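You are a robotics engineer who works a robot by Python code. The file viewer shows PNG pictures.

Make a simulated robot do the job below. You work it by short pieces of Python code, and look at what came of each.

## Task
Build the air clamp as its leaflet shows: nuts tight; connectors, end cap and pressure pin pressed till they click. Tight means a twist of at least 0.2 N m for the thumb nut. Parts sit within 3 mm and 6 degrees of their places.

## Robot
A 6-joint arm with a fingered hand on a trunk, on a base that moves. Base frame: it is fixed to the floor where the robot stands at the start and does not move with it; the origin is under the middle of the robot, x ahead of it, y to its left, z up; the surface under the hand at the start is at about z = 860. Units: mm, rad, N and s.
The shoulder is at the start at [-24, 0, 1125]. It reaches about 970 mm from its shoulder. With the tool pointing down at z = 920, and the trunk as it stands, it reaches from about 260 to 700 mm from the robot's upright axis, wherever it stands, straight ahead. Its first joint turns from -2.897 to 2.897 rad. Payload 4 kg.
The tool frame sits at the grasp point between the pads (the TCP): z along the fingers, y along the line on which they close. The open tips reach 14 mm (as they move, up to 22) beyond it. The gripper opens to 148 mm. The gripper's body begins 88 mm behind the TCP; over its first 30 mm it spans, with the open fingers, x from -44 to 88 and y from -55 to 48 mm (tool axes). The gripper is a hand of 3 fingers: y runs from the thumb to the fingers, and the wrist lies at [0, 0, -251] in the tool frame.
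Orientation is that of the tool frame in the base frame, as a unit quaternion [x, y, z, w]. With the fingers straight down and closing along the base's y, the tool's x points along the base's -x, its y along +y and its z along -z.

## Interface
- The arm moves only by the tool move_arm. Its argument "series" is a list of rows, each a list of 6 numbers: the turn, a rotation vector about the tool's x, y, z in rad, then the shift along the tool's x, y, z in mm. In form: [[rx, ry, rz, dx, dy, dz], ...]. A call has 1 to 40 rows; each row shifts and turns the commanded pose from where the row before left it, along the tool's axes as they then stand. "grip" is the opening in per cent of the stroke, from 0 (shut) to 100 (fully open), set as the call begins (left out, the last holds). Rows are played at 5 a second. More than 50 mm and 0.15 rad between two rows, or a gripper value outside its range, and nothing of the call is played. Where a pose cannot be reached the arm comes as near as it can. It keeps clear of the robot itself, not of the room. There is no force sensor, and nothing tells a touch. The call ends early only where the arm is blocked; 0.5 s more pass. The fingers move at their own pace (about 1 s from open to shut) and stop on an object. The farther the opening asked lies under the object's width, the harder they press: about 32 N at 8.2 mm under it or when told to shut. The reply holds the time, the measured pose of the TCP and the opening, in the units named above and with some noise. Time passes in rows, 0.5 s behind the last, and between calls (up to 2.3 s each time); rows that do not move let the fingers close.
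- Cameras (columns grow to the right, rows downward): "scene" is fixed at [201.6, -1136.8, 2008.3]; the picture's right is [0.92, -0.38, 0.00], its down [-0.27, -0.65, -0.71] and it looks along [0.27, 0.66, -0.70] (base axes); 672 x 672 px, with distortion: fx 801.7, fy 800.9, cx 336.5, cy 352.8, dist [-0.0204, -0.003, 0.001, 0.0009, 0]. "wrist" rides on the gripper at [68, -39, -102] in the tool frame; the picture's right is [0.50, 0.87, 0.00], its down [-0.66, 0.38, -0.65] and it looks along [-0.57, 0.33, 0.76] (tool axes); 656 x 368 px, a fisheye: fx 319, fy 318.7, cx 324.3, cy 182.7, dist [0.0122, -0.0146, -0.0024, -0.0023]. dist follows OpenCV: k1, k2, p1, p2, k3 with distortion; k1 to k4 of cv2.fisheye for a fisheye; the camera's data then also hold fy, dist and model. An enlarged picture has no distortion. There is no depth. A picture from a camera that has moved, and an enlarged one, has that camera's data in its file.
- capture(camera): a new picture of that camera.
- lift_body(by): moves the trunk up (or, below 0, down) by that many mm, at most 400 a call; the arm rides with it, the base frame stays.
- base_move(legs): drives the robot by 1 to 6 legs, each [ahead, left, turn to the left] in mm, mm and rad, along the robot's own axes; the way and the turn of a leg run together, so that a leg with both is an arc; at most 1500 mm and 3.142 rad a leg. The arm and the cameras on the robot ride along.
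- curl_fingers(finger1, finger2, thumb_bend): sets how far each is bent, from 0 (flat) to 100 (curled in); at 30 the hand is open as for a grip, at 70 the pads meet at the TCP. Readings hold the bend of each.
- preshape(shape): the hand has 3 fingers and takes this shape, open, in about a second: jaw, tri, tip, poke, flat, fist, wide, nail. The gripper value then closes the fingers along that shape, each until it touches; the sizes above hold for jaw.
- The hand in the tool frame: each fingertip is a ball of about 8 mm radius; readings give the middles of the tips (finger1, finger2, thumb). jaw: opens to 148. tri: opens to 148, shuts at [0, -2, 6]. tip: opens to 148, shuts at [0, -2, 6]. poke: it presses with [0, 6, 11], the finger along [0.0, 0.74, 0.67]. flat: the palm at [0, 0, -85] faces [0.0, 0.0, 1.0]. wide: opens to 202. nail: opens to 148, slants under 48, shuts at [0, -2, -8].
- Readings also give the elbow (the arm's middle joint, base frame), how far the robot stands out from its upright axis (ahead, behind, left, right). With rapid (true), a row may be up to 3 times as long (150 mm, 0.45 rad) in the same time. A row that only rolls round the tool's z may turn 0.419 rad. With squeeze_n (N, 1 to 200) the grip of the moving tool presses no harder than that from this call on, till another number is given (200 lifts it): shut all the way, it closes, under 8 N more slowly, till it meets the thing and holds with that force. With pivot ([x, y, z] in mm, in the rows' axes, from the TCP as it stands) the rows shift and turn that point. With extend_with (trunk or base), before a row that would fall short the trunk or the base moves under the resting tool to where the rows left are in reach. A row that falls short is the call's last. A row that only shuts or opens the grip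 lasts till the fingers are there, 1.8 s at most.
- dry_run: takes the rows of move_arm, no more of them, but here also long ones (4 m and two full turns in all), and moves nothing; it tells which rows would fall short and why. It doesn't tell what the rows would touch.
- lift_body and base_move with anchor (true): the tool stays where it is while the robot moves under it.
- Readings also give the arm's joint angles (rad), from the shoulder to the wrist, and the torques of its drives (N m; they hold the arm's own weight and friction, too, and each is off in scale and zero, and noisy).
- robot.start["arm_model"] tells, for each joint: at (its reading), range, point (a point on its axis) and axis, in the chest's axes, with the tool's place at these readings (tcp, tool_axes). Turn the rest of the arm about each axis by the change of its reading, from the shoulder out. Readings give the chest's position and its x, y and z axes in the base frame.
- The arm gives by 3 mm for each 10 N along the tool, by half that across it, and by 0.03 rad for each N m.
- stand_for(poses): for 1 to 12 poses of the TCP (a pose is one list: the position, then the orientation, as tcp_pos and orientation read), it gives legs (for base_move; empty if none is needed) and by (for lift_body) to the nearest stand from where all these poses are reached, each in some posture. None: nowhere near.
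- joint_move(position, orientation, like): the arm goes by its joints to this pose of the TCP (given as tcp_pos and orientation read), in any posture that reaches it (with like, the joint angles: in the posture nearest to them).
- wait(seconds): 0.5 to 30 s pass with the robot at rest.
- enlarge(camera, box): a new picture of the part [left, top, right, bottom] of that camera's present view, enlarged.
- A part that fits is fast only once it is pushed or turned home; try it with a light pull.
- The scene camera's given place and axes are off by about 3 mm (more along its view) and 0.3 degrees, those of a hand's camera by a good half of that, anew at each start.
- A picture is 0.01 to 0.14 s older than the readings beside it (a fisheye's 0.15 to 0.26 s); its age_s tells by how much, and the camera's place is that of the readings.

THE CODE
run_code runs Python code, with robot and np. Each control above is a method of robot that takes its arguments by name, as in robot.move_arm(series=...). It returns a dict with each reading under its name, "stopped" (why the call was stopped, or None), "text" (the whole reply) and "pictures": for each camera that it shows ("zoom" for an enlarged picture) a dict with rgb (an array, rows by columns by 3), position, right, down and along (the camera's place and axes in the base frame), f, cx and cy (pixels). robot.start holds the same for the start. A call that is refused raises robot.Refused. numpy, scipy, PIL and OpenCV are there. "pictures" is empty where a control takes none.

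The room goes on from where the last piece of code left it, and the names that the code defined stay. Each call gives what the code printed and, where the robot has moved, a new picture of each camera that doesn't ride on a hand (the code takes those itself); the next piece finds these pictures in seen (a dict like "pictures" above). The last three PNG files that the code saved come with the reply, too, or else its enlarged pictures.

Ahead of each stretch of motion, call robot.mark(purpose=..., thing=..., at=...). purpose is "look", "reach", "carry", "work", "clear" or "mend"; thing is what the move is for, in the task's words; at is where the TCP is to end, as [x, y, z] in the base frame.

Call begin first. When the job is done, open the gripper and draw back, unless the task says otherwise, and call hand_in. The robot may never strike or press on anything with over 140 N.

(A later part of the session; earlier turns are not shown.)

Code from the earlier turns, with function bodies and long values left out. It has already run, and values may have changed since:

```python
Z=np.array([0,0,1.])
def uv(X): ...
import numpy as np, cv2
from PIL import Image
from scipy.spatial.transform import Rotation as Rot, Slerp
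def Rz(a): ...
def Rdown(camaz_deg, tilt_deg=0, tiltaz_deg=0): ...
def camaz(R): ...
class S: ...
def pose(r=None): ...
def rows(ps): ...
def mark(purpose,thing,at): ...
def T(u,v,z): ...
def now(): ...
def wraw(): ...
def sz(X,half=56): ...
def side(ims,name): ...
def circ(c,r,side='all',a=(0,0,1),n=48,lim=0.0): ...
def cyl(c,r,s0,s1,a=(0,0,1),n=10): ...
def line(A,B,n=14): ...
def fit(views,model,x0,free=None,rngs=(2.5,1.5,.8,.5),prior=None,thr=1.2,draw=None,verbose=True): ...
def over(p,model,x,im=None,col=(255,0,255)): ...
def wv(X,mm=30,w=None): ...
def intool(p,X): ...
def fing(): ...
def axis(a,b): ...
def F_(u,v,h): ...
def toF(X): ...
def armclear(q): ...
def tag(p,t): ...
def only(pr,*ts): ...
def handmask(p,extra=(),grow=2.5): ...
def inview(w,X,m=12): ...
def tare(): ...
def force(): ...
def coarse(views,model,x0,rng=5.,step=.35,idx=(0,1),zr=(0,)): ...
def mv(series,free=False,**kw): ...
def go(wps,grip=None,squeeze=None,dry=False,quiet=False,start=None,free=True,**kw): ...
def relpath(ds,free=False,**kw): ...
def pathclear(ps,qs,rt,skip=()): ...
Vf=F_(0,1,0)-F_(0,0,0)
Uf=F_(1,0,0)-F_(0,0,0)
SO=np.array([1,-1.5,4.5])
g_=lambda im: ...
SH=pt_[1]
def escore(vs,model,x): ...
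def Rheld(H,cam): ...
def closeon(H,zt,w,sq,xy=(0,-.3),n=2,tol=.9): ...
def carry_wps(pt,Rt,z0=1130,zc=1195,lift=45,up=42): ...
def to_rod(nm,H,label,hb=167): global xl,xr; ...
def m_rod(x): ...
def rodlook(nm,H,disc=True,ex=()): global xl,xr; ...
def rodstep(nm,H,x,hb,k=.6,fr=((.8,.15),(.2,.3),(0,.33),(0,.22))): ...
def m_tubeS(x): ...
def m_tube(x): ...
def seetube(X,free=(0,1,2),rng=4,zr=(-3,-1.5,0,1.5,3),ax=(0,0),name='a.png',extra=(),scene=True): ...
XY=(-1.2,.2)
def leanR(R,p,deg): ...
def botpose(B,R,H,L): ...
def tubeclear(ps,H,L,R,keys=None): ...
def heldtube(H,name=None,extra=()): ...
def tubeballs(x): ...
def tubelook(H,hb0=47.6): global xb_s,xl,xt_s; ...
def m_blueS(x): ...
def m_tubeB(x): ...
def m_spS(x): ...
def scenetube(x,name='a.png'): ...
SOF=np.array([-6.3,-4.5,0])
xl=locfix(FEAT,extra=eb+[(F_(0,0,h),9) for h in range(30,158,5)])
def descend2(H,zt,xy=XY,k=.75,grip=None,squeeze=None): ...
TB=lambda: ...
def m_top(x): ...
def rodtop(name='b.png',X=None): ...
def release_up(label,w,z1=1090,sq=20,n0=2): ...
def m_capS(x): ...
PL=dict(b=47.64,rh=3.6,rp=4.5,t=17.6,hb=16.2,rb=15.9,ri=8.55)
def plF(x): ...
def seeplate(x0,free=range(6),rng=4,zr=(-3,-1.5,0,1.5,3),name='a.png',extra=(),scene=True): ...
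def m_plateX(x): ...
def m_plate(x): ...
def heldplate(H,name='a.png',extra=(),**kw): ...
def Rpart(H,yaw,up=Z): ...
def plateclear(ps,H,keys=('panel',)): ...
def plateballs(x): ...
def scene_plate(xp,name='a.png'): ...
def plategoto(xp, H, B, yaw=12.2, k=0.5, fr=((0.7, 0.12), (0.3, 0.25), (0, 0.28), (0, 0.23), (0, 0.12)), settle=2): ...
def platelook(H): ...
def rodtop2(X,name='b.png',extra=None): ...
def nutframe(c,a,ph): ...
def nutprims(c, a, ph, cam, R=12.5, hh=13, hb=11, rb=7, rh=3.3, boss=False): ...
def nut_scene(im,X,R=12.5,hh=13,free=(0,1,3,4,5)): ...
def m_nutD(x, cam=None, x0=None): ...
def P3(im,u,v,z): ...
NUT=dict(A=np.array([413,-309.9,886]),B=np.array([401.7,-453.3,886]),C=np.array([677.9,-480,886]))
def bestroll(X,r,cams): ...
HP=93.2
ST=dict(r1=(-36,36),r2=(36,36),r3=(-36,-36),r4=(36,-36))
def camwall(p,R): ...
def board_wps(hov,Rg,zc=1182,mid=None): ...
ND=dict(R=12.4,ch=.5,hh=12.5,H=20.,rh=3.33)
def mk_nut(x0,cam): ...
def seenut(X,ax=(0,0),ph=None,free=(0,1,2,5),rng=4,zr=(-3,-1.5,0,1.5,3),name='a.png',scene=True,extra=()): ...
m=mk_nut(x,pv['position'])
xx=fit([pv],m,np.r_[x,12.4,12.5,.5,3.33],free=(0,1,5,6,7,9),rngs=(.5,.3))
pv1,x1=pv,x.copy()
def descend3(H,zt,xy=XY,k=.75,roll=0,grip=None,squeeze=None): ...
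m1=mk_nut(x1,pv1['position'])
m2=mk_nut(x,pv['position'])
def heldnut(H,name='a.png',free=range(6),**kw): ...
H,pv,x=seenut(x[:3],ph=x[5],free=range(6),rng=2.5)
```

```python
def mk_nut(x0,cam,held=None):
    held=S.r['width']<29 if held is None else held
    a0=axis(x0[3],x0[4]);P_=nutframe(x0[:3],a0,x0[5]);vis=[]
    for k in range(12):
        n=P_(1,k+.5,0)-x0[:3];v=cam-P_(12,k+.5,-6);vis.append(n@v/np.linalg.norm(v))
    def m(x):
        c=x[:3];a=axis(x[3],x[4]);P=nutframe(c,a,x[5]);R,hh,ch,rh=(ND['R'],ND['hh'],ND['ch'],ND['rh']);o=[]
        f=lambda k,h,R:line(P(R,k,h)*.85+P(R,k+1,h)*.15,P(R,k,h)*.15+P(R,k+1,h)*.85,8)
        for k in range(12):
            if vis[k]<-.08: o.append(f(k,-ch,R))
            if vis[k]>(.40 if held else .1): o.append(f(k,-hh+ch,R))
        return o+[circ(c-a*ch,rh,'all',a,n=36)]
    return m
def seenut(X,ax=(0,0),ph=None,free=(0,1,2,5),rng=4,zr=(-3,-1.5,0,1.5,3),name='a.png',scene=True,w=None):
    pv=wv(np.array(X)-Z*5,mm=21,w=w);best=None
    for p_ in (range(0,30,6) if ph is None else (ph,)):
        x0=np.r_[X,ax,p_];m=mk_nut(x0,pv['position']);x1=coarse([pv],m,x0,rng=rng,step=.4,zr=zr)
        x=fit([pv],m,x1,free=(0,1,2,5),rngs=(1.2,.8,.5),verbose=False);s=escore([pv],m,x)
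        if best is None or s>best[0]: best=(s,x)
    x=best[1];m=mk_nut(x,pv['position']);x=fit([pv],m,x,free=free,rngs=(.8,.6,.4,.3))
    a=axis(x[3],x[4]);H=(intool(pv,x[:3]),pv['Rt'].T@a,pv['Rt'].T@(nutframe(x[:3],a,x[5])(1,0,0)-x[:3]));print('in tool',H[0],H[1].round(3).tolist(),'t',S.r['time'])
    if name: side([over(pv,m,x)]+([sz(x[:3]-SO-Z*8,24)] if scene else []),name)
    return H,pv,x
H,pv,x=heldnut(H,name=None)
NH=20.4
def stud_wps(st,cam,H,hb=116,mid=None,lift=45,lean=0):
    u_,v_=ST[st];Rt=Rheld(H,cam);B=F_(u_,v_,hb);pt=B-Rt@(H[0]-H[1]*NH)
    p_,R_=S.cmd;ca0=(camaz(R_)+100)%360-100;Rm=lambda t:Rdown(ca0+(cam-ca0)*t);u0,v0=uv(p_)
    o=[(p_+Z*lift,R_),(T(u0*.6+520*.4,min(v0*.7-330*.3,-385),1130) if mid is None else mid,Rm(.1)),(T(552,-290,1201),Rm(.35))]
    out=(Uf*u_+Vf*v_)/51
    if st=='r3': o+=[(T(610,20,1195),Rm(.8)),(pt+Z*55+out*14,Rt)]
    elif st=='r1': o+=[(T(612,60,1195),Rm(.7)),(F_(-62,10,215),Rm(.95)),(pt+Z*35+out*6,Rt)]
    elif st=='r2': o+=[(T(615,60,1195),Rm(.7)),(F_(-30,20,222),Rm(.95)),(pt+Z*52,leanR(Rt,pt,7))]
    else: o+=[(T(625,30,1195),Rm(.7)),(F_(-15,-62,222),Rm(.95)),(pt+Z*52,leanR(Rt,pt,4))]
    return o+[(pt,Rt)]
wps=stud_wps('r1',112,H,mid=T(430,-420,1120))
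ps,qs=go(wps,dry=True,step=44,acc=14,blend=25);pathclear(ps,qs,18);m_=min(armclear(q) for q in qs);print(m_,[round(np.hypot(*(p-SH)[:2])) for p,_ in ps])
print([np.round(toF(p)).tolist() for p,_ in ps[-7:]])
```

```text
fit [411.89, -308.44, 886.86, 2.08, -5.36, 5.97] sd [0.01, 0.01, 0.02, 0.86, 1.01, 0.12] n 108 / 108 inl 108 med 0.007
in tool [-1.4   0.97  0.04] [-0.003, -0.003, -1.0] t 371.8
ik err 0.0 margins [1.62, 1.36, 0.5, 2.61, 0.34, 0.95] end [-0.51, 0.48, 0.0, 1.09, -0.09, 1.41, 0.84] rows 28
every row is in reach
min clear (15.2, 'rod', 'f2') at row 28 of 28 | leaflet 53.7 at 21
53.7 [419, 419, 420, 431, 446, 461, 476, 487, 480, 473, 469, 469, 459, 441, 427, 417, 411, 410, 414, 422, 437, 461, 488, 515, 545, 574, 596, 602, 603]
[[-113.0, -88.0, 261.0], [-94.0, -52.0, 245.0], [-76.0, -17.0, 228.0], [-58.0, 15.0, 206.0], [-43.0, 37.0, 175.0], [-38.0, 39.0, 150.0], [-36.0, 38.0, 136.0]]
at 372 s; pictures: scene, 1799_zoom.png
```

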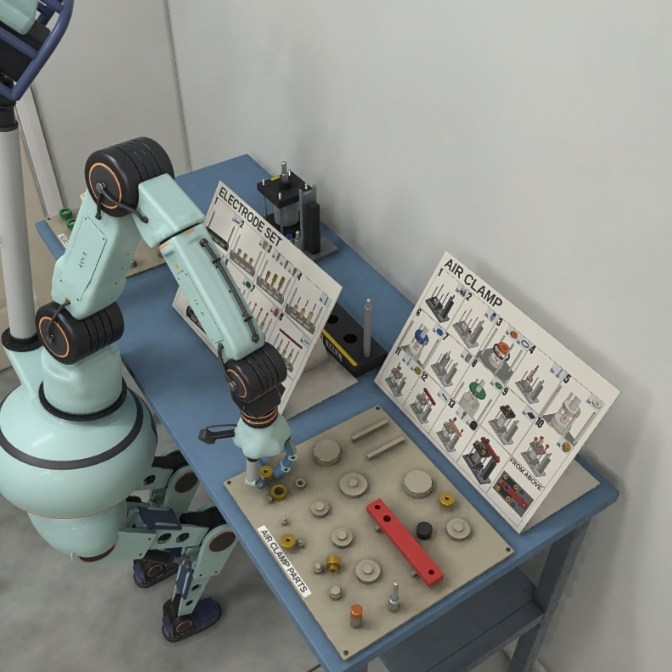

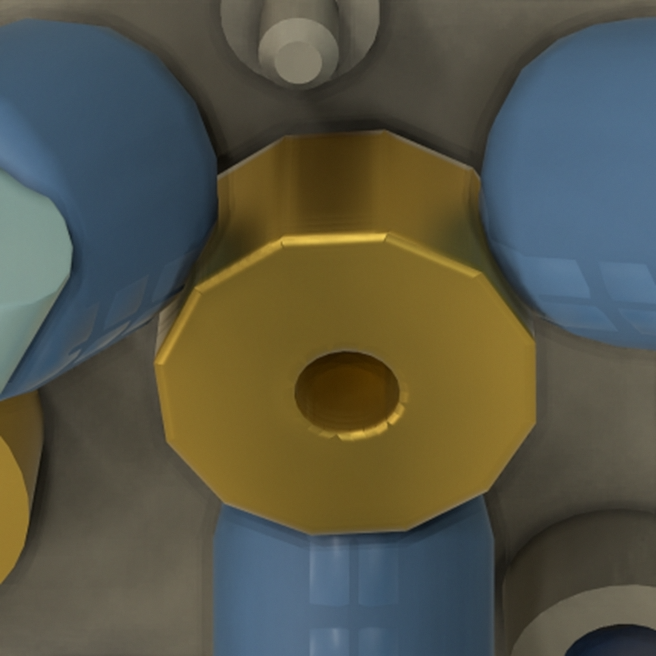

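```python
wps=stud_wps('r1',112,H,hb=124,mid=T(430,-420,1120))
mark('carry','thumb nut',wps[-1][0])
go(wps,step=44,acc=14,blend=25);now();fing();tare()
H,pv,x=heldnut(H,name='b.png')
w=wraw();Image.fromarray(g_(w['rgb'])).resize((1312,736)).save('a.png')
```

```text
at [ 661.4  407.3 1038.2] err [-1.5  3.5  0.3] rot err [-4.0, 2.0, -3.0] cmd err [-0.2  0.  -0. ] w 22.2 t 377.9
tips [[15.1, 9.6, 4.8], [-16.4, 8.8, 5.2], [0.3, -16.8, 5.3]] centre [-0.4  1.   5.1] r 17.8 w 22.2 [65.0, 65.0, 64.0]
fit [662.76, 405.29, 1038.72, 14.0, 5.68, 8.86] sd [0.01, 0.02, 0.02, 1.01, 0.85, 0.13] n 106 / 108 inl 102 med 0.007
in tool [-1.6   1.6  -0.42] [0.003, 0.009, -1.0] t 378.4
at 378 s; pictures: scene, b.png, a.png
```

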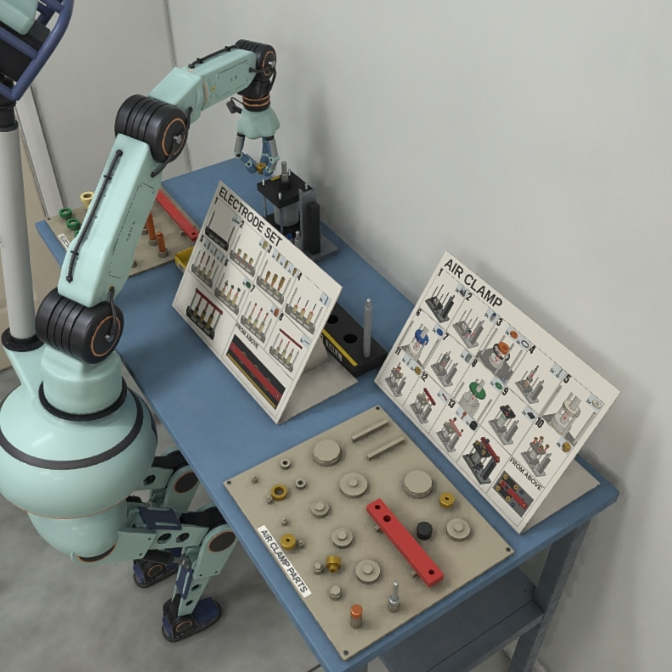

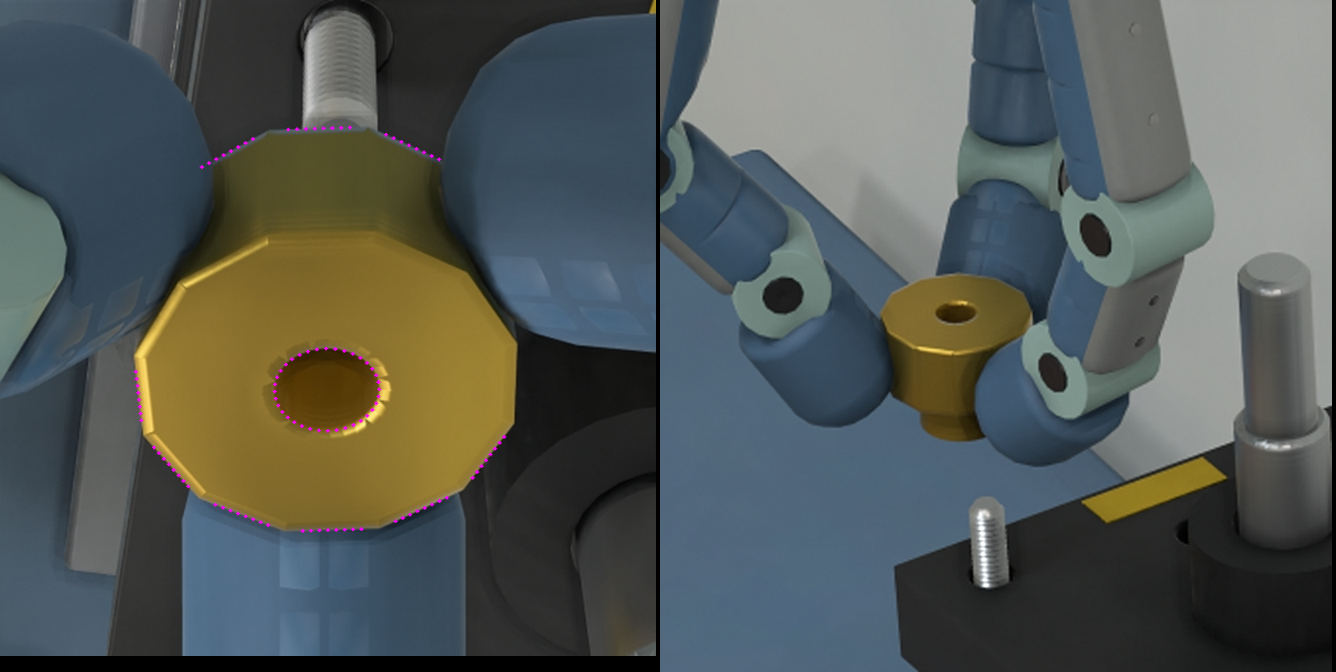

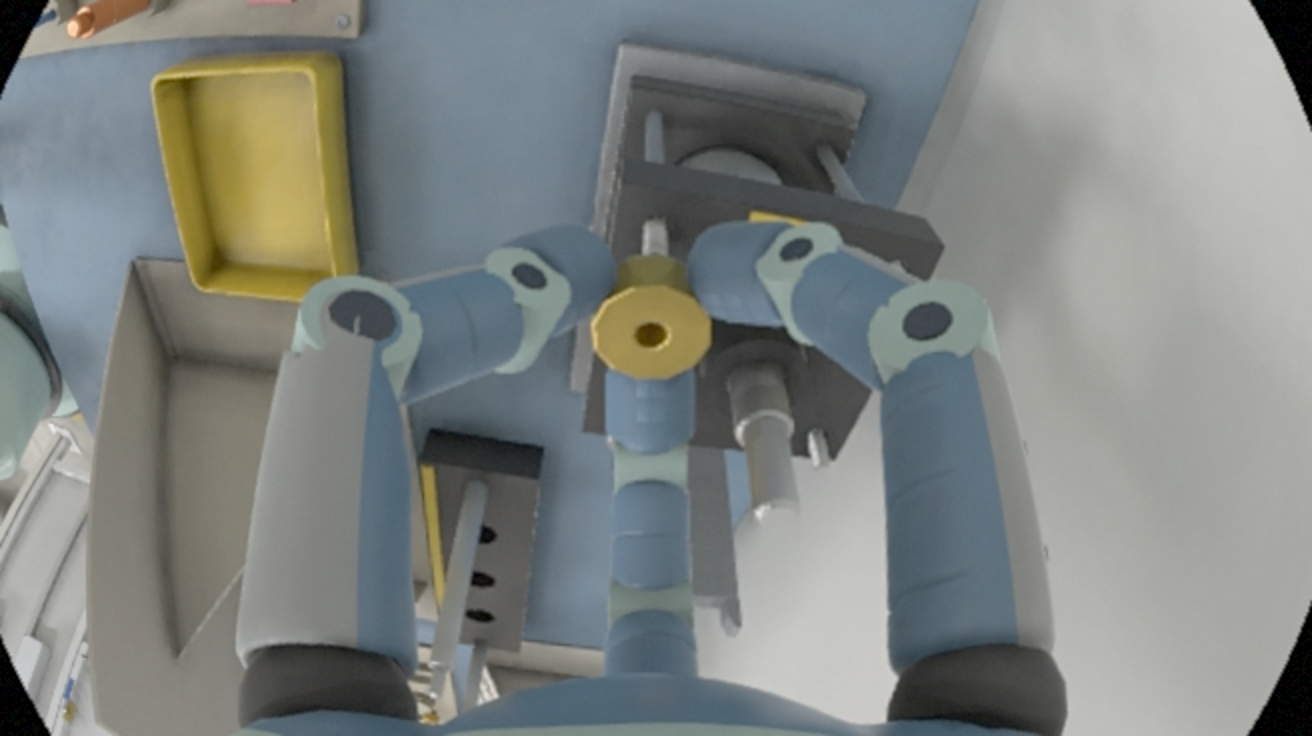

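```python
POFF=np.array([0.,0,0,0])   # plate against studs: du,dv,dh,dyaw
DONE=[]
def fixF(x):
    a=axis(x[4],x[5]);e1=np.array([np.cos(np.radians(x[3])),np.sin(np.radians(x[3])),0]);e1=e1-a*(e1@a);e1/=np.linalg.norm(e1);e2=np.cross(a,e1)
    return (lambda u,v,h=0:x[:3]+e1*u+e2*v+a*h),a
def topfeats(x):
    G,a=fixF(x);o=x[6:10] if len(x)>6 else POFF;c,s=np.cos(np.radians(o[3])),np.sin(np.radians(o[3]))
    P=lambda u,v,h=0:G(c*u-s*v+o[0],s*u+c*v+o[1],HP+o[2]+h);b=PL['b'];d={}
    for k,(u,v) in ST.items():
        su,sv=np.sign(u),np.sign(v)
        pr_=[line(P(su*b,sv*(b-2)),P(su*b,sv*14),14),line(P(su*(b-2),sv*b),P(su*14,sv*b),14)]
        if k not in DONE: pr_+=[circ(P(u,v),PL['rh'],'near',a,n=24,lim=.35),cyl(G(u,v),2.93,HP+3,105.5,a,n=10),circ(G(u,v,108),2.0,'all',a,n=16)]
        d[k]=(G(u*.92,v*.92,HP+5),24,pr_)
        d[k+'lo']=(G(u,v,25),24,[cyl(G(u,v),3.0,4,45,a,n=16)])
    d['boss']=(P(0,0,10),24,[circ(P(0,0,PL['hb']),PL['rb'],'all',a,n=60),circ(P(0,0,0),PL['rb'],'near',a,n=40,lim=.3),circ(P(0,PL['pv'],0),PL['rp'],'all',a,n=24)])
    return d
def loctop(extra=(),draw='a.png',cal=False,rng=3.2,w=None,x0=None,skip=()):
    global xl
    w=w or wraw();x0=np.r_[707,375,893.4,12.2,0,0] if x0 is None else np.r_[x0[:4],0,0];G,a=fixF(x0);d=topfeats(x0);vs=[]
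    rodb=[(G(0,0,h),8.5 if h<130 else 6.5) for h in range(112,158,3)]
    nb=[(G(*ST[k],h),r) for k in DONE for h,r in ((HP+4,8),(HP+14,14))]
    plb=[(G(u,v,h),6.5) for u in np.linspace(-43,43,12) for v in np.linspace(-43,43,12) for h in (HP-5,HP-13)]+[(G(22*np.cos(t),22*np.sin(t),h),8) for t in np.arange(0,6.28,.4) for h in range(8,70,7)]
    for n in d:
        if n not in skip and inview(w,d[n][0]): vs.append(handmask(tag(wv(d[n][0],mm=d[n][1],w=w),n),list(extra)+rodb+nb+(plb if n.endswith('lo') else []),grow=1))
    def model(x):
        d=topfeats(x);return [only(dict(q),p['tag']) for p in vs for q in d[p['tag']][2]]
    c0=x0.copy();x0=coarse(vs,model,x0,rng=rng,step=.4,zr=(-3,-2,-1,0,1,2,3))
    pri=lambda x:[x[4]*.03,x[5]*.03,(x[3]-c0[3])*.4,*((x[:3]-c0[:3])*.03)]
    x=fit(vs,model,x0,rngs=(1.2,.8,.5,.3),prior=pri,verbose=not cal)
    if cal: x=fit(vs,model,np.r_[x,POFF],rngs=(.8,.5,.3),prior=lambda x:pri(x)+list((x[6:10]-POFF)*.1))
    print([(p['tag'],int(e[2].sum())) for p,e in zip(vs,S.E) if e[2].sum()])
    if draw:
        ims=[cv2.resize(g_(over(p,model,x)),(400,400),interpolation=cv2.INTER_AREA) for p,e in zip(vs,S.E) if e[2].sum()];ims+=[ims[0]*0]*(-len(ims)%4)
        Image.fromarray(np.vstack([np.hstack(ims[i:i+4]) for i in range(0,len(ims),4)])).save(draw)
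    xl=x[:6].copy();return x
def nutballs(x):
    a=axis(x[3],x[4]);P=nutframe(x[:3],a,0);return [(P(9,k,h),4.3) for k in range(12) for h in (-3,-6.5,-10)]+[(x[:3]-a*6,9),(x[:3]-a*16,7.5)]
xx=loctop(nutballs(x),cal=True);print(xx.round(2))
def nutoff(x,st):
    G,a=fixF(xl);an=axis(x[3],x[4]);B=x[:3]-an*NH;h=(B-xl[:3])@a;d=B-G(*ST[st],h)
    print('nut bottom h %.2f'%h,'off stud',d[:2].round(2),'top off',(x[:3]-G(*ST[st],h+NH))[:2].round(2),'tilt',(x[3:5]-xl[4:6]).round(0),'phase %.1f'%x[5]);return h,d
nutoff(x,'r1')
```

```text
fit [707.72, 374.85, 894.45, 12.22, -0.19, 0.58, 0.19, 1.31, 0.7, -0.01] sd [0.01, 0.01, 0.02, 0.01, 0.12, 0.14, 0.01, 0.02, 0.03, 0.01] n 239 / 536 inl 227 med 0.019
[('r1', 58), ('r1lo', 31), ('r2', 16), ('r2lo', 30), ('r3', 15), ('r4', 57), ('boss', 22)]
[707.72 374.85 894.45  12.22  -0.19   0.58   0.19   1.31   0.7   -0.01]
nut bottom h 123.90 off stud [-2.41  2.69] top off [-2.12  2.79] tilt [14.  5.] phase 8.9
at 378 s; pictures: a.png
```

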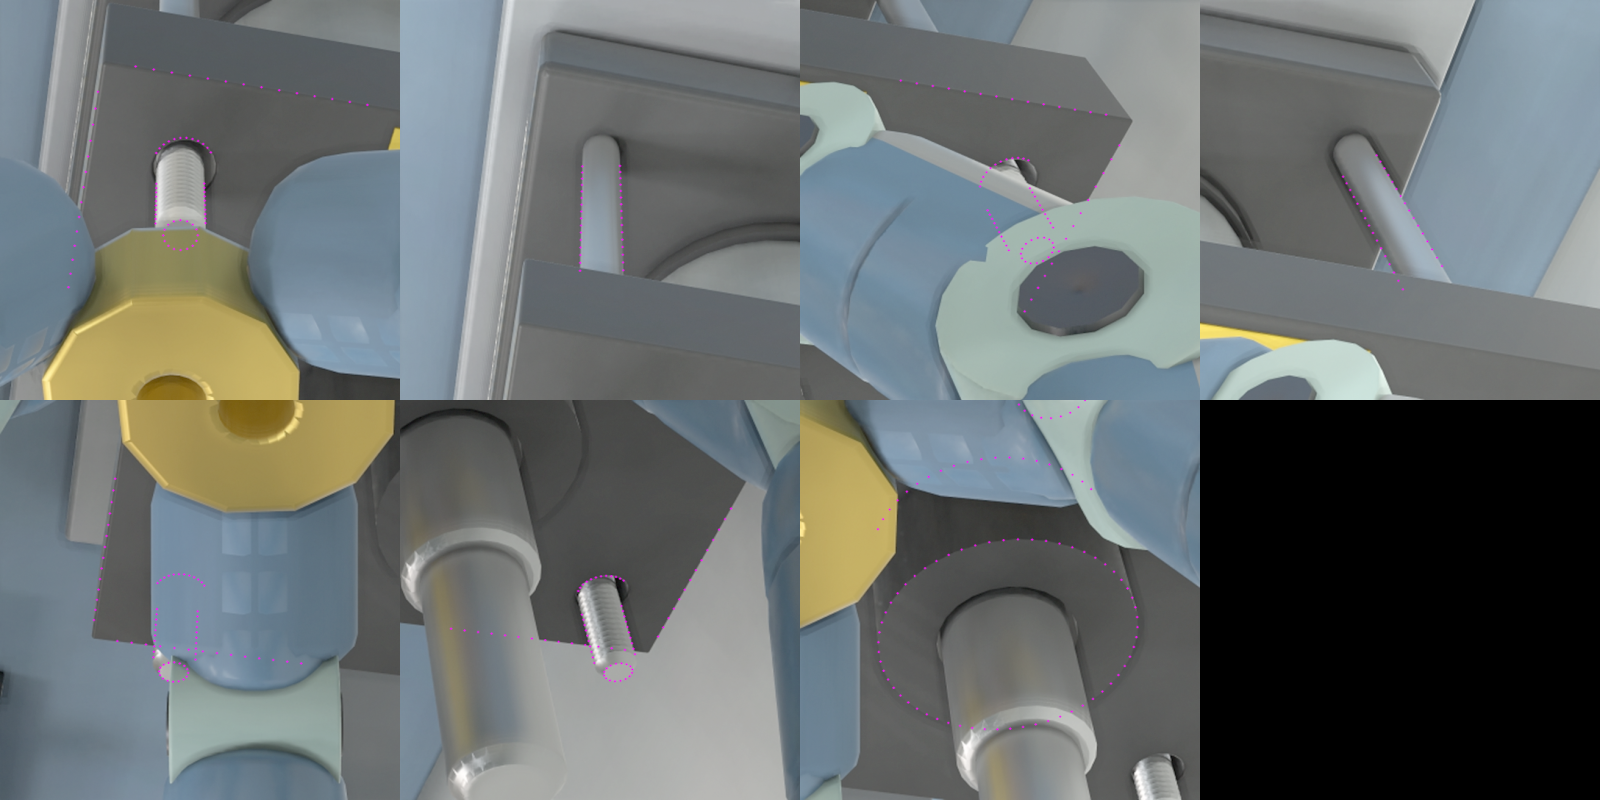

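```python
USETIP=False
def topfeats(x):
    G,a=fixF(x);o=x[6:10] if len(x)>6 else POFF;c,s=np.cos(np.radians(o[3])),np.sin(np.radians(o[3]))
    P=lambda u,v,h=0:G(c*u-s*v+o[0],s*u+c*v+o[1],HP+o[2]+h);b=PL['b'];d={}
    for k,(u,v) in ST.items():
        su,sv=np.sign(u),np.sign(v)
        pr_=[line(P(su*b,sv*(b-2)),P(su*b,sv*14),14),line(P(su*(b-2),sv*b),P(su*14,sv*b),14)]
        if k not in DONE: pr_+=[circ(P(u,v),PL['rh'],'near',a,n=24,lim=.35),cyl(G(u,v),2.93,HP+3,105,a,n=10)]+([circ(G(u,v,108),2.0,'all',a,n=16)] if USETIP else [])
        d[k]=(G(u*.92,v*.92,HP+5),24,pr_)
        d[k+'lo']=(G(u,v,25),24,[cyl(G(u,v),3.0,4,45,a,n=16)])
    d['boss']=(P(0,0,10),24,[circ(P(0,0,PL['hb']),PL['rb'],'all',a,n=60),circ(P(0,0,0),PL['rb'],'near',a,n=40,lim=.3),circ(P(0,PL['pv'],0),PL['rp'],'all',a,n=24)])
    return d
xx=loctop(nutballs(x),cal=True,draw=None);print(xx.round(2));nutoff(x,'r1')
def mt(x):
    G,a=fixF(x);return [q for k in ST for q in (circ(G(*ST[k],108),2.0,'all',a,n=16),circ(G(*ST[k],106.7),3.0,'all',a,n=20),cyl(G(*ST[k]),2.93,HP+1,105,a,n=8))]
G,a=fixF(xl);side([g_(over(wv(G(*ST[k],102),mm=9),mt,xl)) for k in ('r1','r4','r3')],'a.png')
```

```text
fit [707.72, 374.85, 895.02, 12.22, -0.31, 1.02, 0.2, 1.25, 0.11, -0.01] sd [0.01, 0.01, 0.25, 0.01, 0.12, 0.19, 0.01, 0.03, 0.25, 0.01] n 216 / 472 inl 204 med 0.016
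[('r1', 52), ('r1lo', 31), ('r2', 16), ('r2lo', 28), ('r3', 15), ('r4', 42), ('boss', 22)]
[707.72 374.85 895.02  12.22  -0.31   1.02   0.2    1.25   0.11  -0.01]
nut bottom h 123.35 off stud [-2.4   2.64] top off [-2.1   2.73] tilt [14.  5.] phase 8.9
at 378 s; pictures: a.png
```

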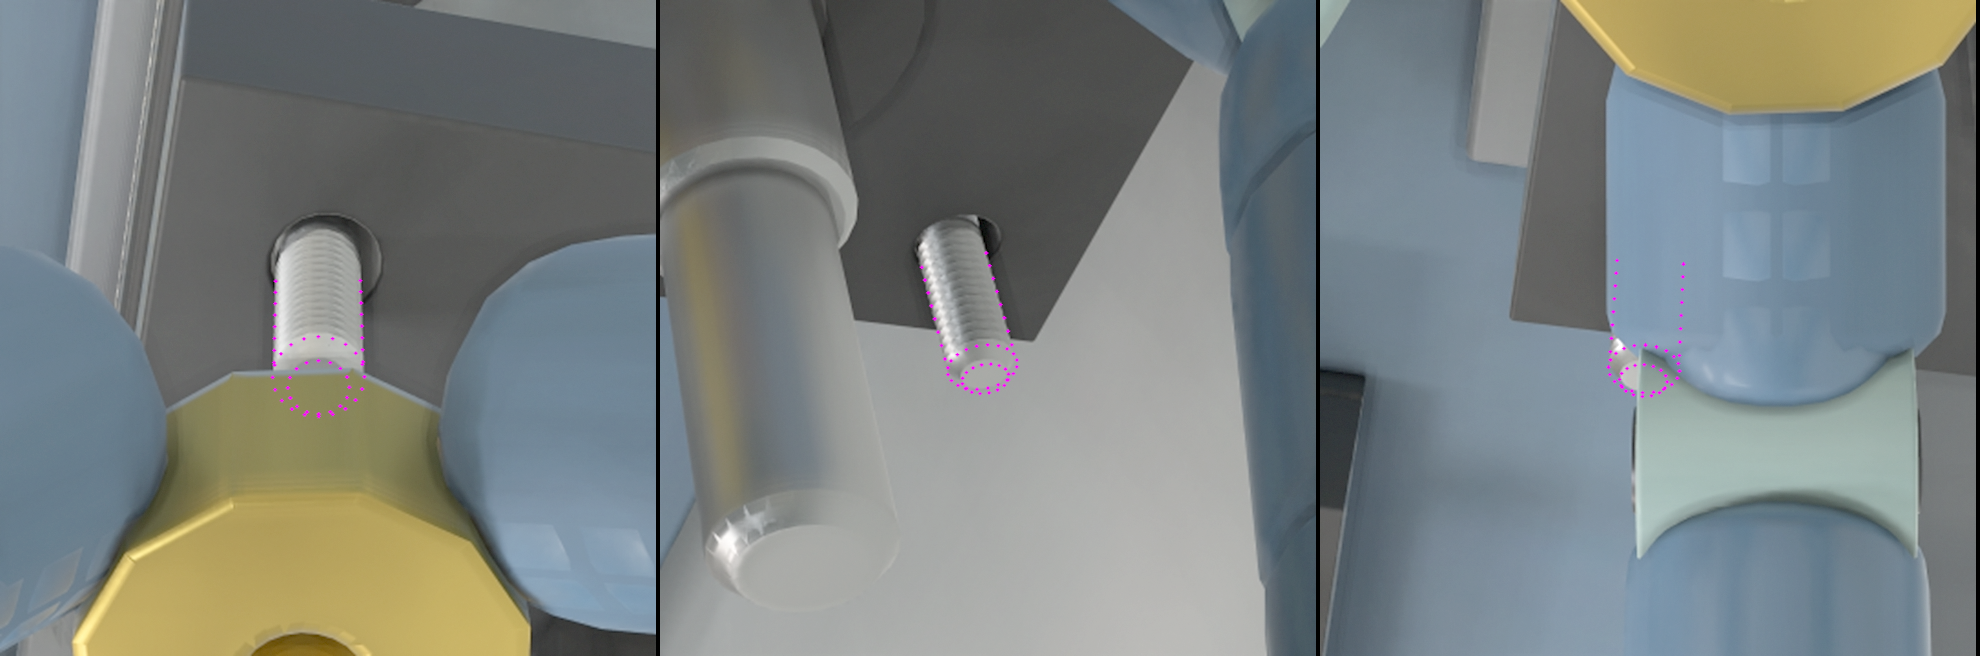

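```python
USETIP=True;POFF=np.array([.19,1.3,.7,0]);xl=np.array([707.72,374.85,894.45,12.22,-.19,.58])
def nutgoto(x,H,st,hb,roll=0,k=.6,fr=((.7,.2),(.3,.3),(0,.3),(0,.2)),settle=2,extra=(0,0,0),**kw):
    G,a=fixF(xl);an=axis(x[3],x[4]);E=Rz(np.radians(roll))@Rot.from_rotvec(np.cross(an,a)).as_matrix()
    hb_=H[0]-H[1]*NH;p_,R_=S.cmd;Rn=E@R_;c0=p_+R_@hb_;c1=c0+(G(*ST[st],hb)-(x[:3]-an*NH))+k*(pose()[0]-p_)+np.array(extra)
    sl=Slerp([0,1],Rot.from_matrix([R_,Rn]));ps=[(p_,R_)];s=b=0
    for da,db in fr:
        s=min(s+da,1);b+=db;R=sl(s).as_matrix();ps.append((c0+(c1-c0)*[s,s,b]-R@hb_,R))
    r=mv(rows(ps)+[[0]*6]*settle,**kw);print('at',r['tcp_pos'],'t',r['time'],'err',(pose()[0]-S.cmd[0]).round(1),'cam %.1f'%camaz(S.cmd[1]))
def nutlook(H,st,cal=False,name='b.png',draw='a.png'):
    H,pv,x=heldnut(H,name=name);xx=loctop(nutballs(x),cal=cal,draw=draw);h,d=nutoff(x,st);return H,x
mark('carry','thumb nut',F_(-36,36,130))
nutgoto(x,H,'r1',110.3,roll=9)
H,x=nutlook(H,'r1');force()
```

```text
at [663.0, 403.2, 1024.4] t 379.6 err [-0.8  0.4 -0.1] cam 121.0
fit [664.62, 401.63, 1024.84, 2.22, 0.02, 18.05] sd [0.01, 0.01, 0.02, 0.99, 0.88, 0.13] n 106 / 108 inl 103 med 0.008
in tool [-1.6   1.59 -0.43] [0.002, 0.009, -1.0] t 379.6
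fit [707.28, 373.56, 893.57, 12.22, 0.74, 1.42] sd [0.02, 0.02, 0.02, 0.01, 0.24, 0.15] n 246 / 536 inl 236 med 0.030
[('r1', 36), ('r1lo', 29), ('r2lo', 28), ('r3', 67), ('r4', 55), ('boss', 25)]
nut bottom h 110.87 off stud [0.01 0.34] top off [0.04 0.31] tilt [ 1. -1.] phase 18.1
force on hand [-0.1  0.2 -0.6] moment [-0.02 -0.02  0.09]
at 380 s; pictures: scene, b.png, a.png
```

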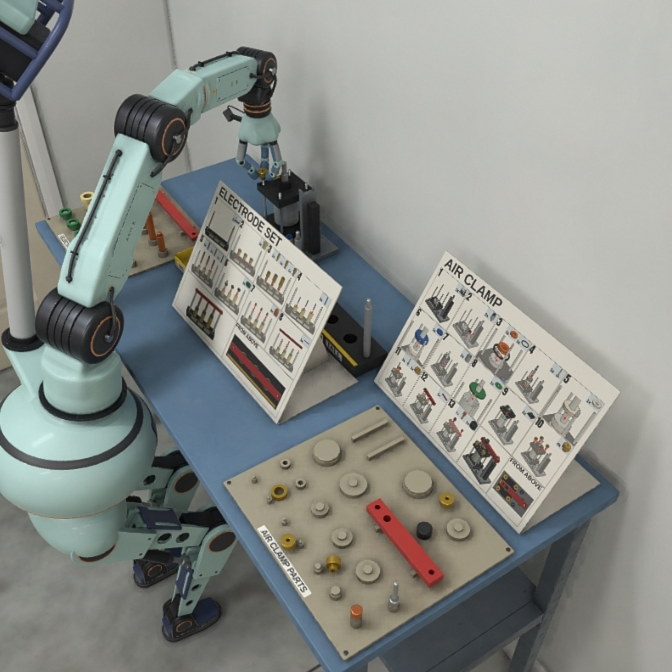

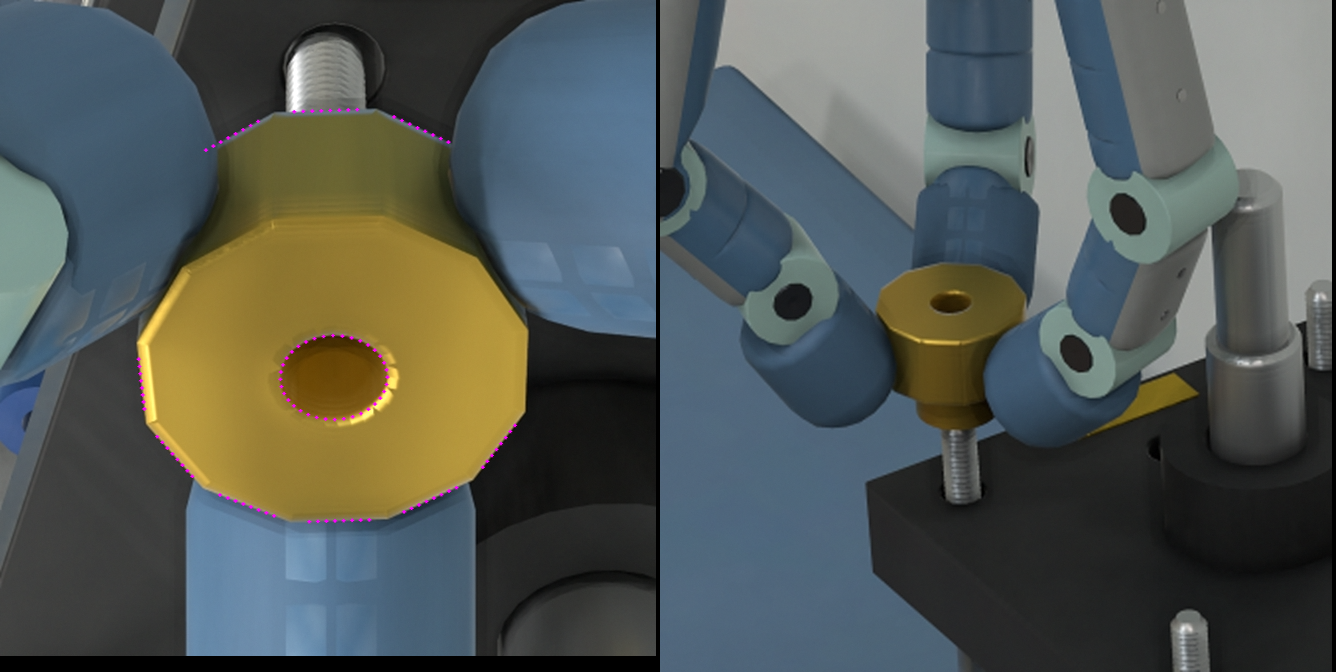

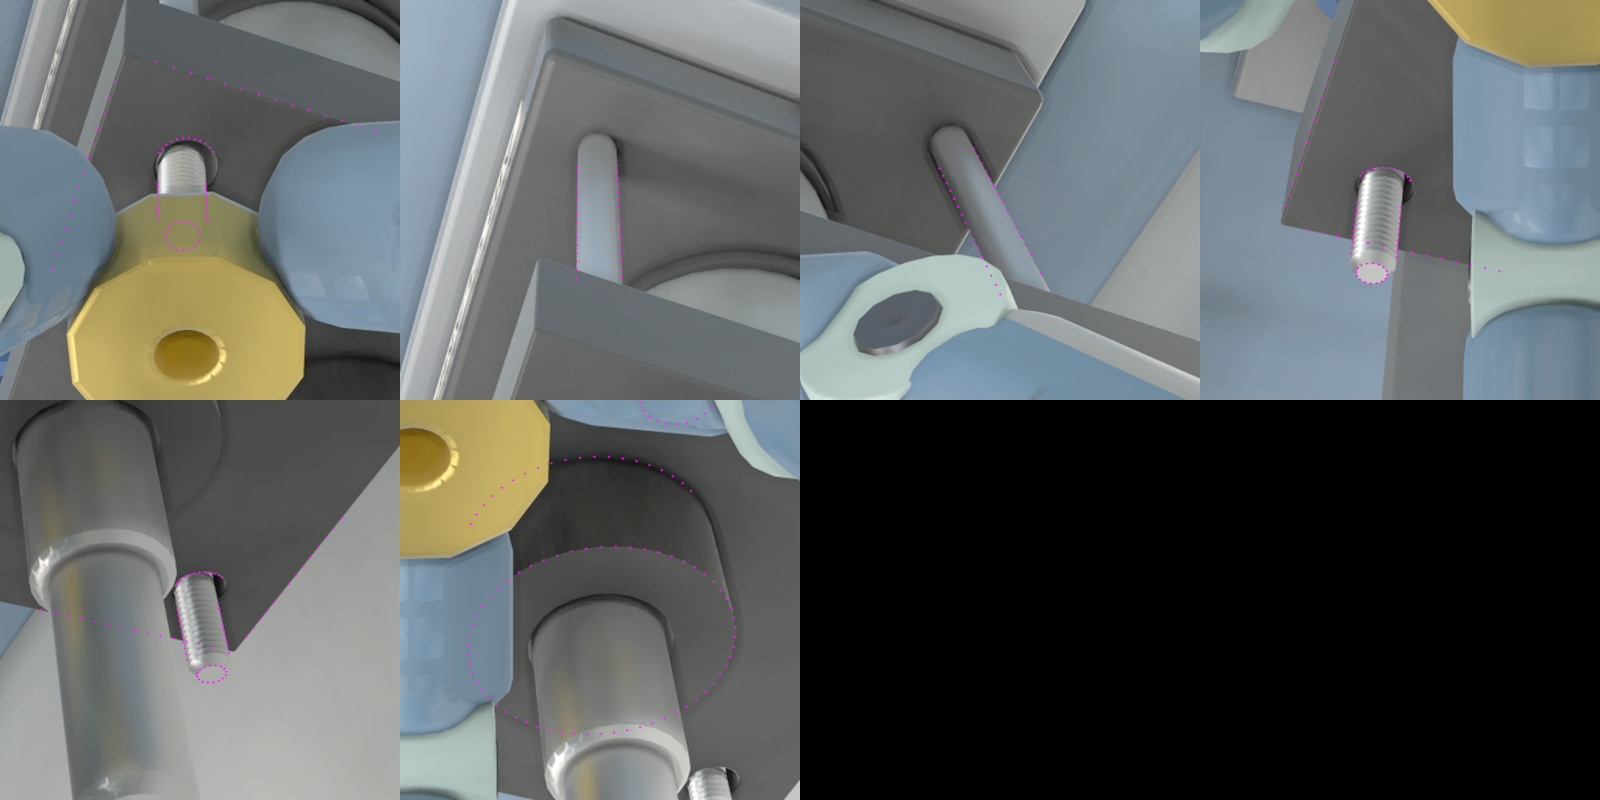

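```python
tare()
mark('carry','thumb nut',S.cmd[0]-Z*7)
relpath([-Z*2,-Z*2,-Z*2,-Z*1,Z*0,Z*0]);force();print((pose()[0]-S.cmd[0]).round(1))
H,x=nutlook(H,'r1',draw=None)
```

```text
at [662.8, 405.2, 1017.9] w 22.3 t 380.9
force on hand [-0.4 -1.1  0.8] moment [ 0.13  0.12 -0.07]
[-1.   2.4  0.4]
fit [664.37, 403.49, 1018.2, 12.75, 3.79, 17.72] sd [0.01, 0.01, 0.02, 0.99, 0.87, 0.13] n 106 / 108 inl 104 med 0.008
in tool [-1.74  1.54 -0.3 ] [0.006, 0.021, -1.0] t 380.9
fit [706.58, 375.12, 893.25, 12.14, -0.65, 0.51] sd [0.03, 0.02, 0.02, 0.01, 0.27, 0.15] n 239 / 536 inl 228 med 0.030
[('r1', 23), ('r1lo', 31), ('r2lo', 24), ('r3', 68), ('r4', 55), ('boss', 32)]
nut bottom h 104.59 off stud [0.36 0.61] top off [0.64 0.68] tilt [13.  3.] phase 17.7
at 381 s; pictures: scene, b.png
```

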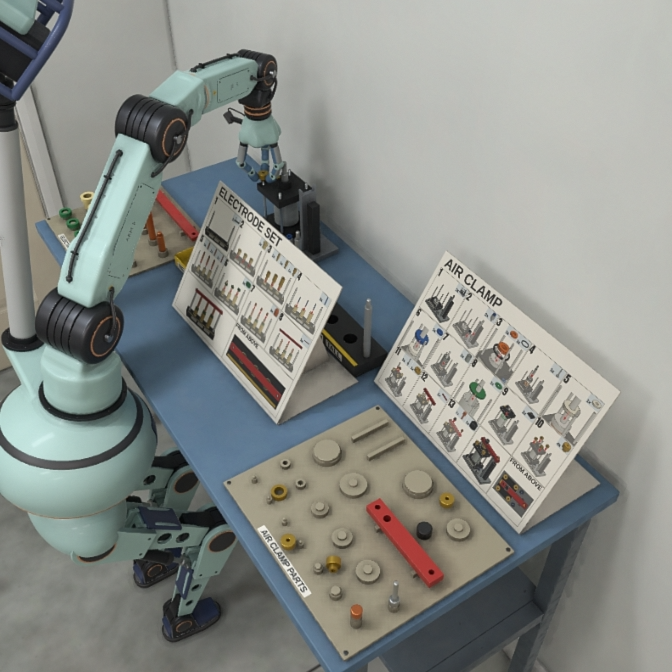

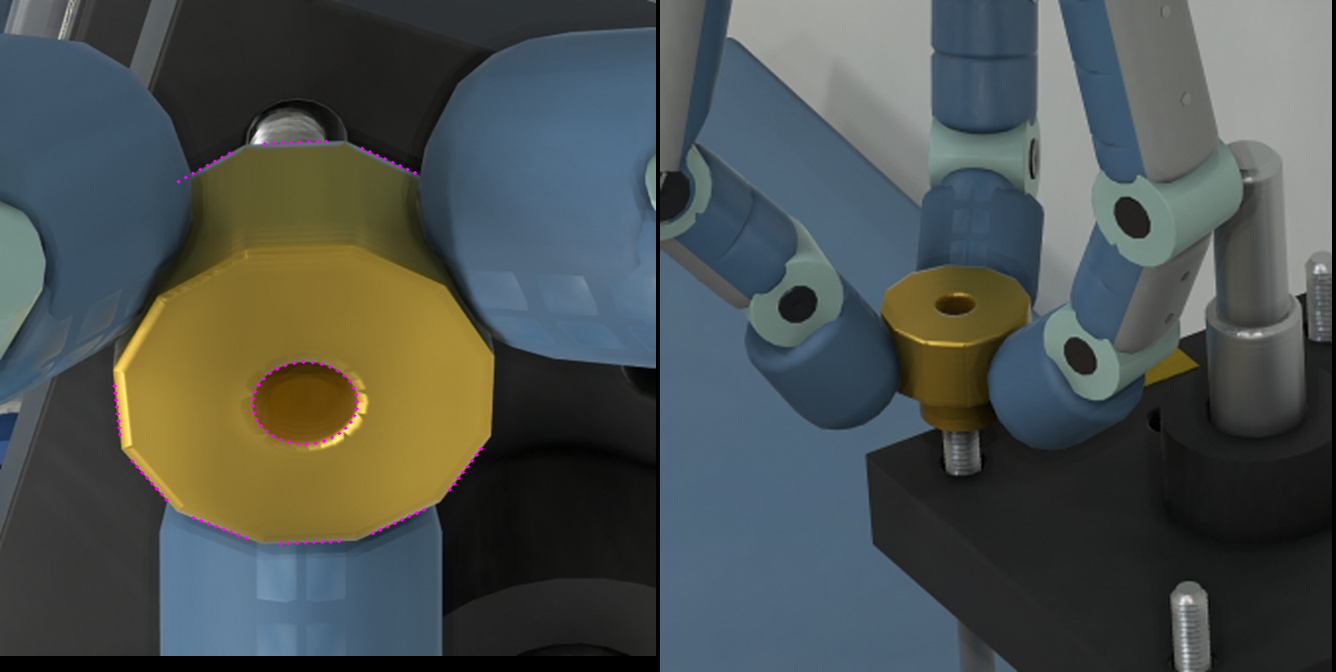

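```python
relpath([np.array([-.2,-.3,-2]),np.array([-.1,-.2,-2]),-Z*1,Z*0,Z*0]);F_now=force();print((pose()[0]-S.cmd[0]).round(1))
H,x=nutlook(H,'r1',draw=None)
```

```text
at [662.4, 403.1, 1012.1] w 22.3 t 382.1
force on hand [-0.1 -0.3 -1.2] moment [-0.01  0.13 -0.1 ]
[-1.1  0.8 -0.4]
fit [663.6, 401.47, 1012.52, -2.38, 0.15, 18.96] sd [0.01, 0.01, 0.02, 0.95, 0.88, 0.12] n 114 / 116 inl 114 med 0.007
in tool [-1.65  1.17 -0.42] [0.002, 0.006, -1.0] t 382.1
fit [706.78, 373.31, 893.98, 12.14, -1.5, 1.06] sd [0.03, 0.02, 0.02, 0.02, 0.33, 0.2] n 213 / 536 inl 208 med 0.035
[('r1', 8), ('r1lo', 31), ('r2lo', 20), ('r3', 69), ('r4', 44), ('boss', 35)]
nut bottom h 98.24 off stud [-0.22  0.43] top off [-0.24  0.41] tilt [-1. -1.] phase 19.0
at 382 s; pictures: scene, b.png
```

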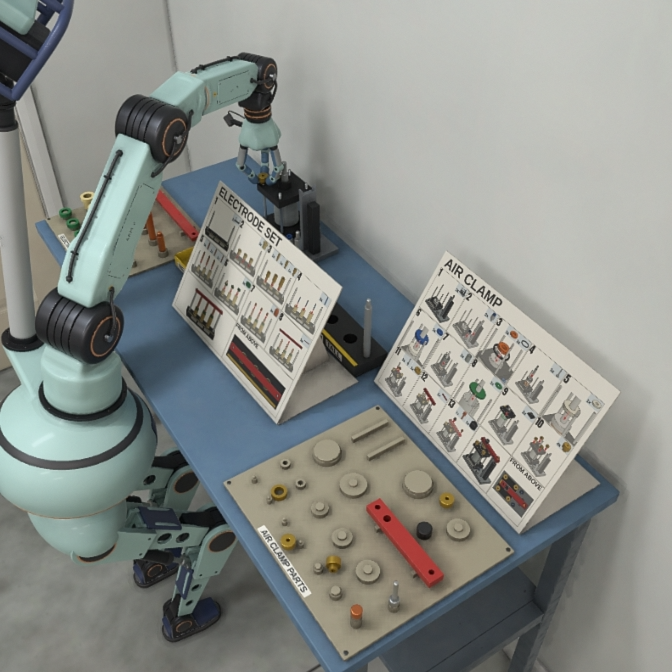

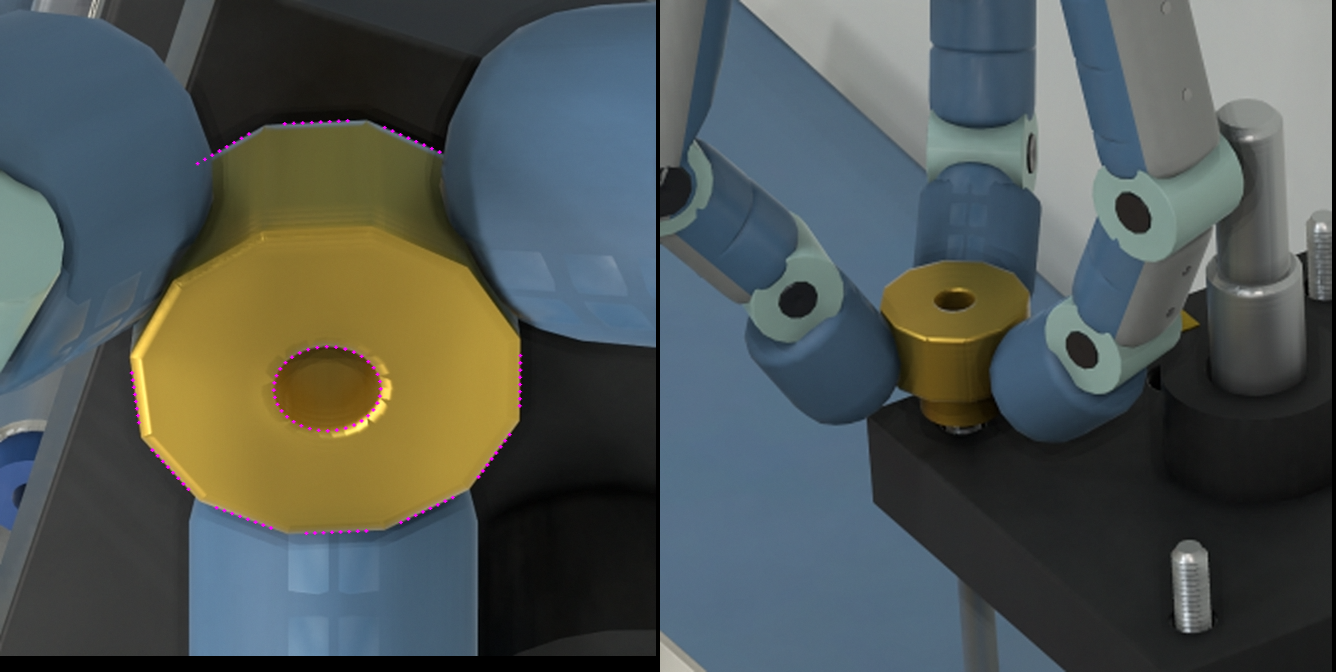

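```python
relpath([-Z*1.6,-Z*1.4,-Z*1,Z*0,Z*0]);F_now=force();print((pose()[0]-S.cmd[0]).round(1))
H,x=nutlook(H,'r1',draw=None)
```

```text
at [662.1, 404.6, 1011.4] w 22.3 t 383.2
force on hand [-0.5 -1.4  4.5] moment [ 0.04  0.06 -0.04]
[-1.4  2.3  2.9]
fit [663.29, 403.11, 1012.71, -1.06, -0.73, 18.95] sd [0.01, 0.01, 0.02, 0.99, 0.88, 0.13] n 106 / 108 inl 106 med 0.006
in tool [-1.51  1.18 -1.31] [0.003, 0.007, -1.0] t 383.2
fit [706.34, 375.03, 893.94, 12.17, -0.12, -0.09] sd [0.03, 0.02, 0.03, 0.02, 0.34, 0.2] n 224 / 536 inl 214 med 0.035
[('r1', 9), ('r1lo', 32), ('r2lo', 19), ('r3', 69), ('r4', 54), ('boss', 35)]
nut bottom h 98.37 off stud [-0.24  0.51] top off [-0.26  0.49] tilt [-1. -1.] phase 19.0
at 383 s; pictures: scene, b.png
```

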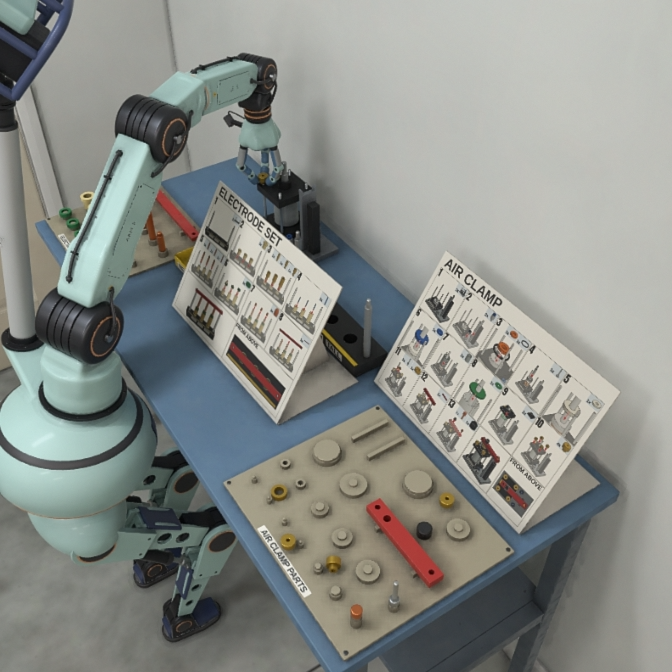

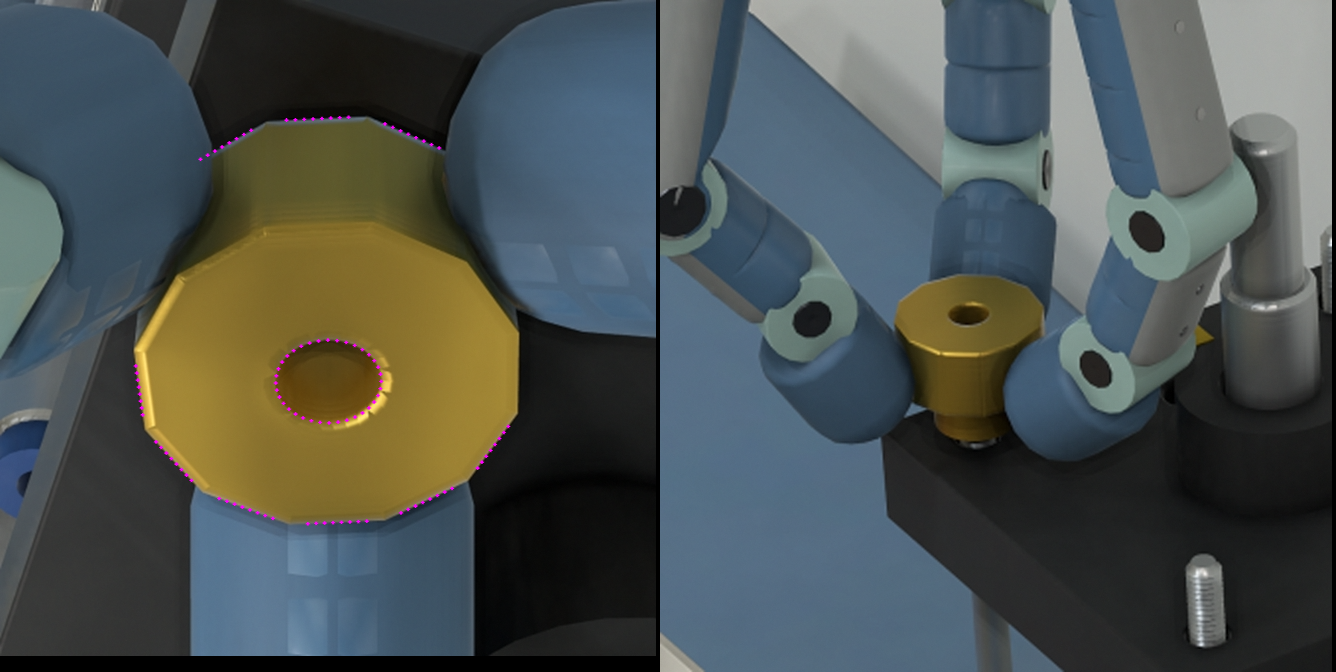

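```python
def nutscene(st,xprev=None,name=None):
    G,a=fixF(np.r_[707,375,893.4,12.2,0,0]);X=G(*ST[st],116)-SO+SOF;im=sz(X-Z*8,20)
    def m(x): return [circ(x[:3]-Z*.5,3.33,'all',n=36),circ(x[:3]-Z*.5,12.15,'far',n=60,lim=.35)]
    if xprev is None: x0=coarse([im],m,np.r_[X+Z*2.5],rng=4,step=.3);xs=fit([im],m,x0,free=(0,1),rngs=(1,.6,.4),verbose=False)
    else: x0=coarse([im],m,xprev,rng=.01,step=.3,zr=np.arange(-6,1,.3));xs=fit([im],m,x0,free=(2,),rngs=(.6,.4),verbose=False)
    if name: side([over(im,m,xs)],name)
    return xs,im
ns0,_=nutscene('r1');print(ns0)
def roll(deg,dz=0,dxy=(0,0),n=None,pre=0,post=0,**kw):
    th=np.radians(deg);n=n or int(np.ceil(abs(th)/.415));R_=S.cmd[1];first=[[0,0,0]+list(R_.T@np.r_[dxy,dz])] if (dz or any(dxy)) else []
    return mv([[0]*6]*pre+first+[[0,0,th/n,0,0,0]]*n+[[0]*6]*post,**kw)
def tq7(): return S.r['joint torques'][6]-S.tq0[6]
mark('work','thumb nut',S.cmd[0])
r=roll(70,dz=1.5,dxy=(-.6,1.),n=4,post=1);force();fing();print(camaz(S.cmd[1]),camaz(pose()[1]),r['time'],tq7(),(pose()[0]-S.cmd[0]).round(1))
H,x=nutlook(H,'r1',draw=None);ns,_=nutscene('r1',ns0,'a.png');print((ns-ns0).round(2))
```

```text
[ 656.12  399.5  1007.4 ]
force on hand [ 1.4 -4.6  3. ] moment [ 0.26 -0.01  0.  ]
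tips [[14.8, 9.4, 5.1], [-15.4, 9.9, 3.8], [-0.2, -16.7, 4.9]] centre [-0.4  0.8  4.6] r 17.5 w 22.5 [65.0, 65.0, 64.0]
51.020003537441504 50.703002817751226 384.7 0.0 [0.3 2.1 0.6]
fit [662.76, 402.75, 1011.42, 0.23, 1.61, 9.83] sd [0.01, 0.01, 0.02, 0.96, 0.94, 0.13] n 106 / 108 inl 105 med 0.008
in tool [-1.34  2.32 -0.84] [0.013, -0.001, -1.0] t 384.7
fit [703.97, 372.95, 897.41, 12.02, -1.4, 14.4] sd [0.17, 0.21, 0.13, 0.06, 1.92, 1.66] n 126 / 504 inl 103 med 0.091
[('r1', 7), ('r1lo', 15), ('r2', 34), ('r3', 17), ('r4', 21), ('boss', 26)]
nut bottom h 94.09 off stud [1.62 0.7 ] top off [1.66 0.44] tilt [  2. -13.] phase 9.8
[-0.01 -0.01 -0.11]
at 385 s; pictures: scene, b.png, a.png
```

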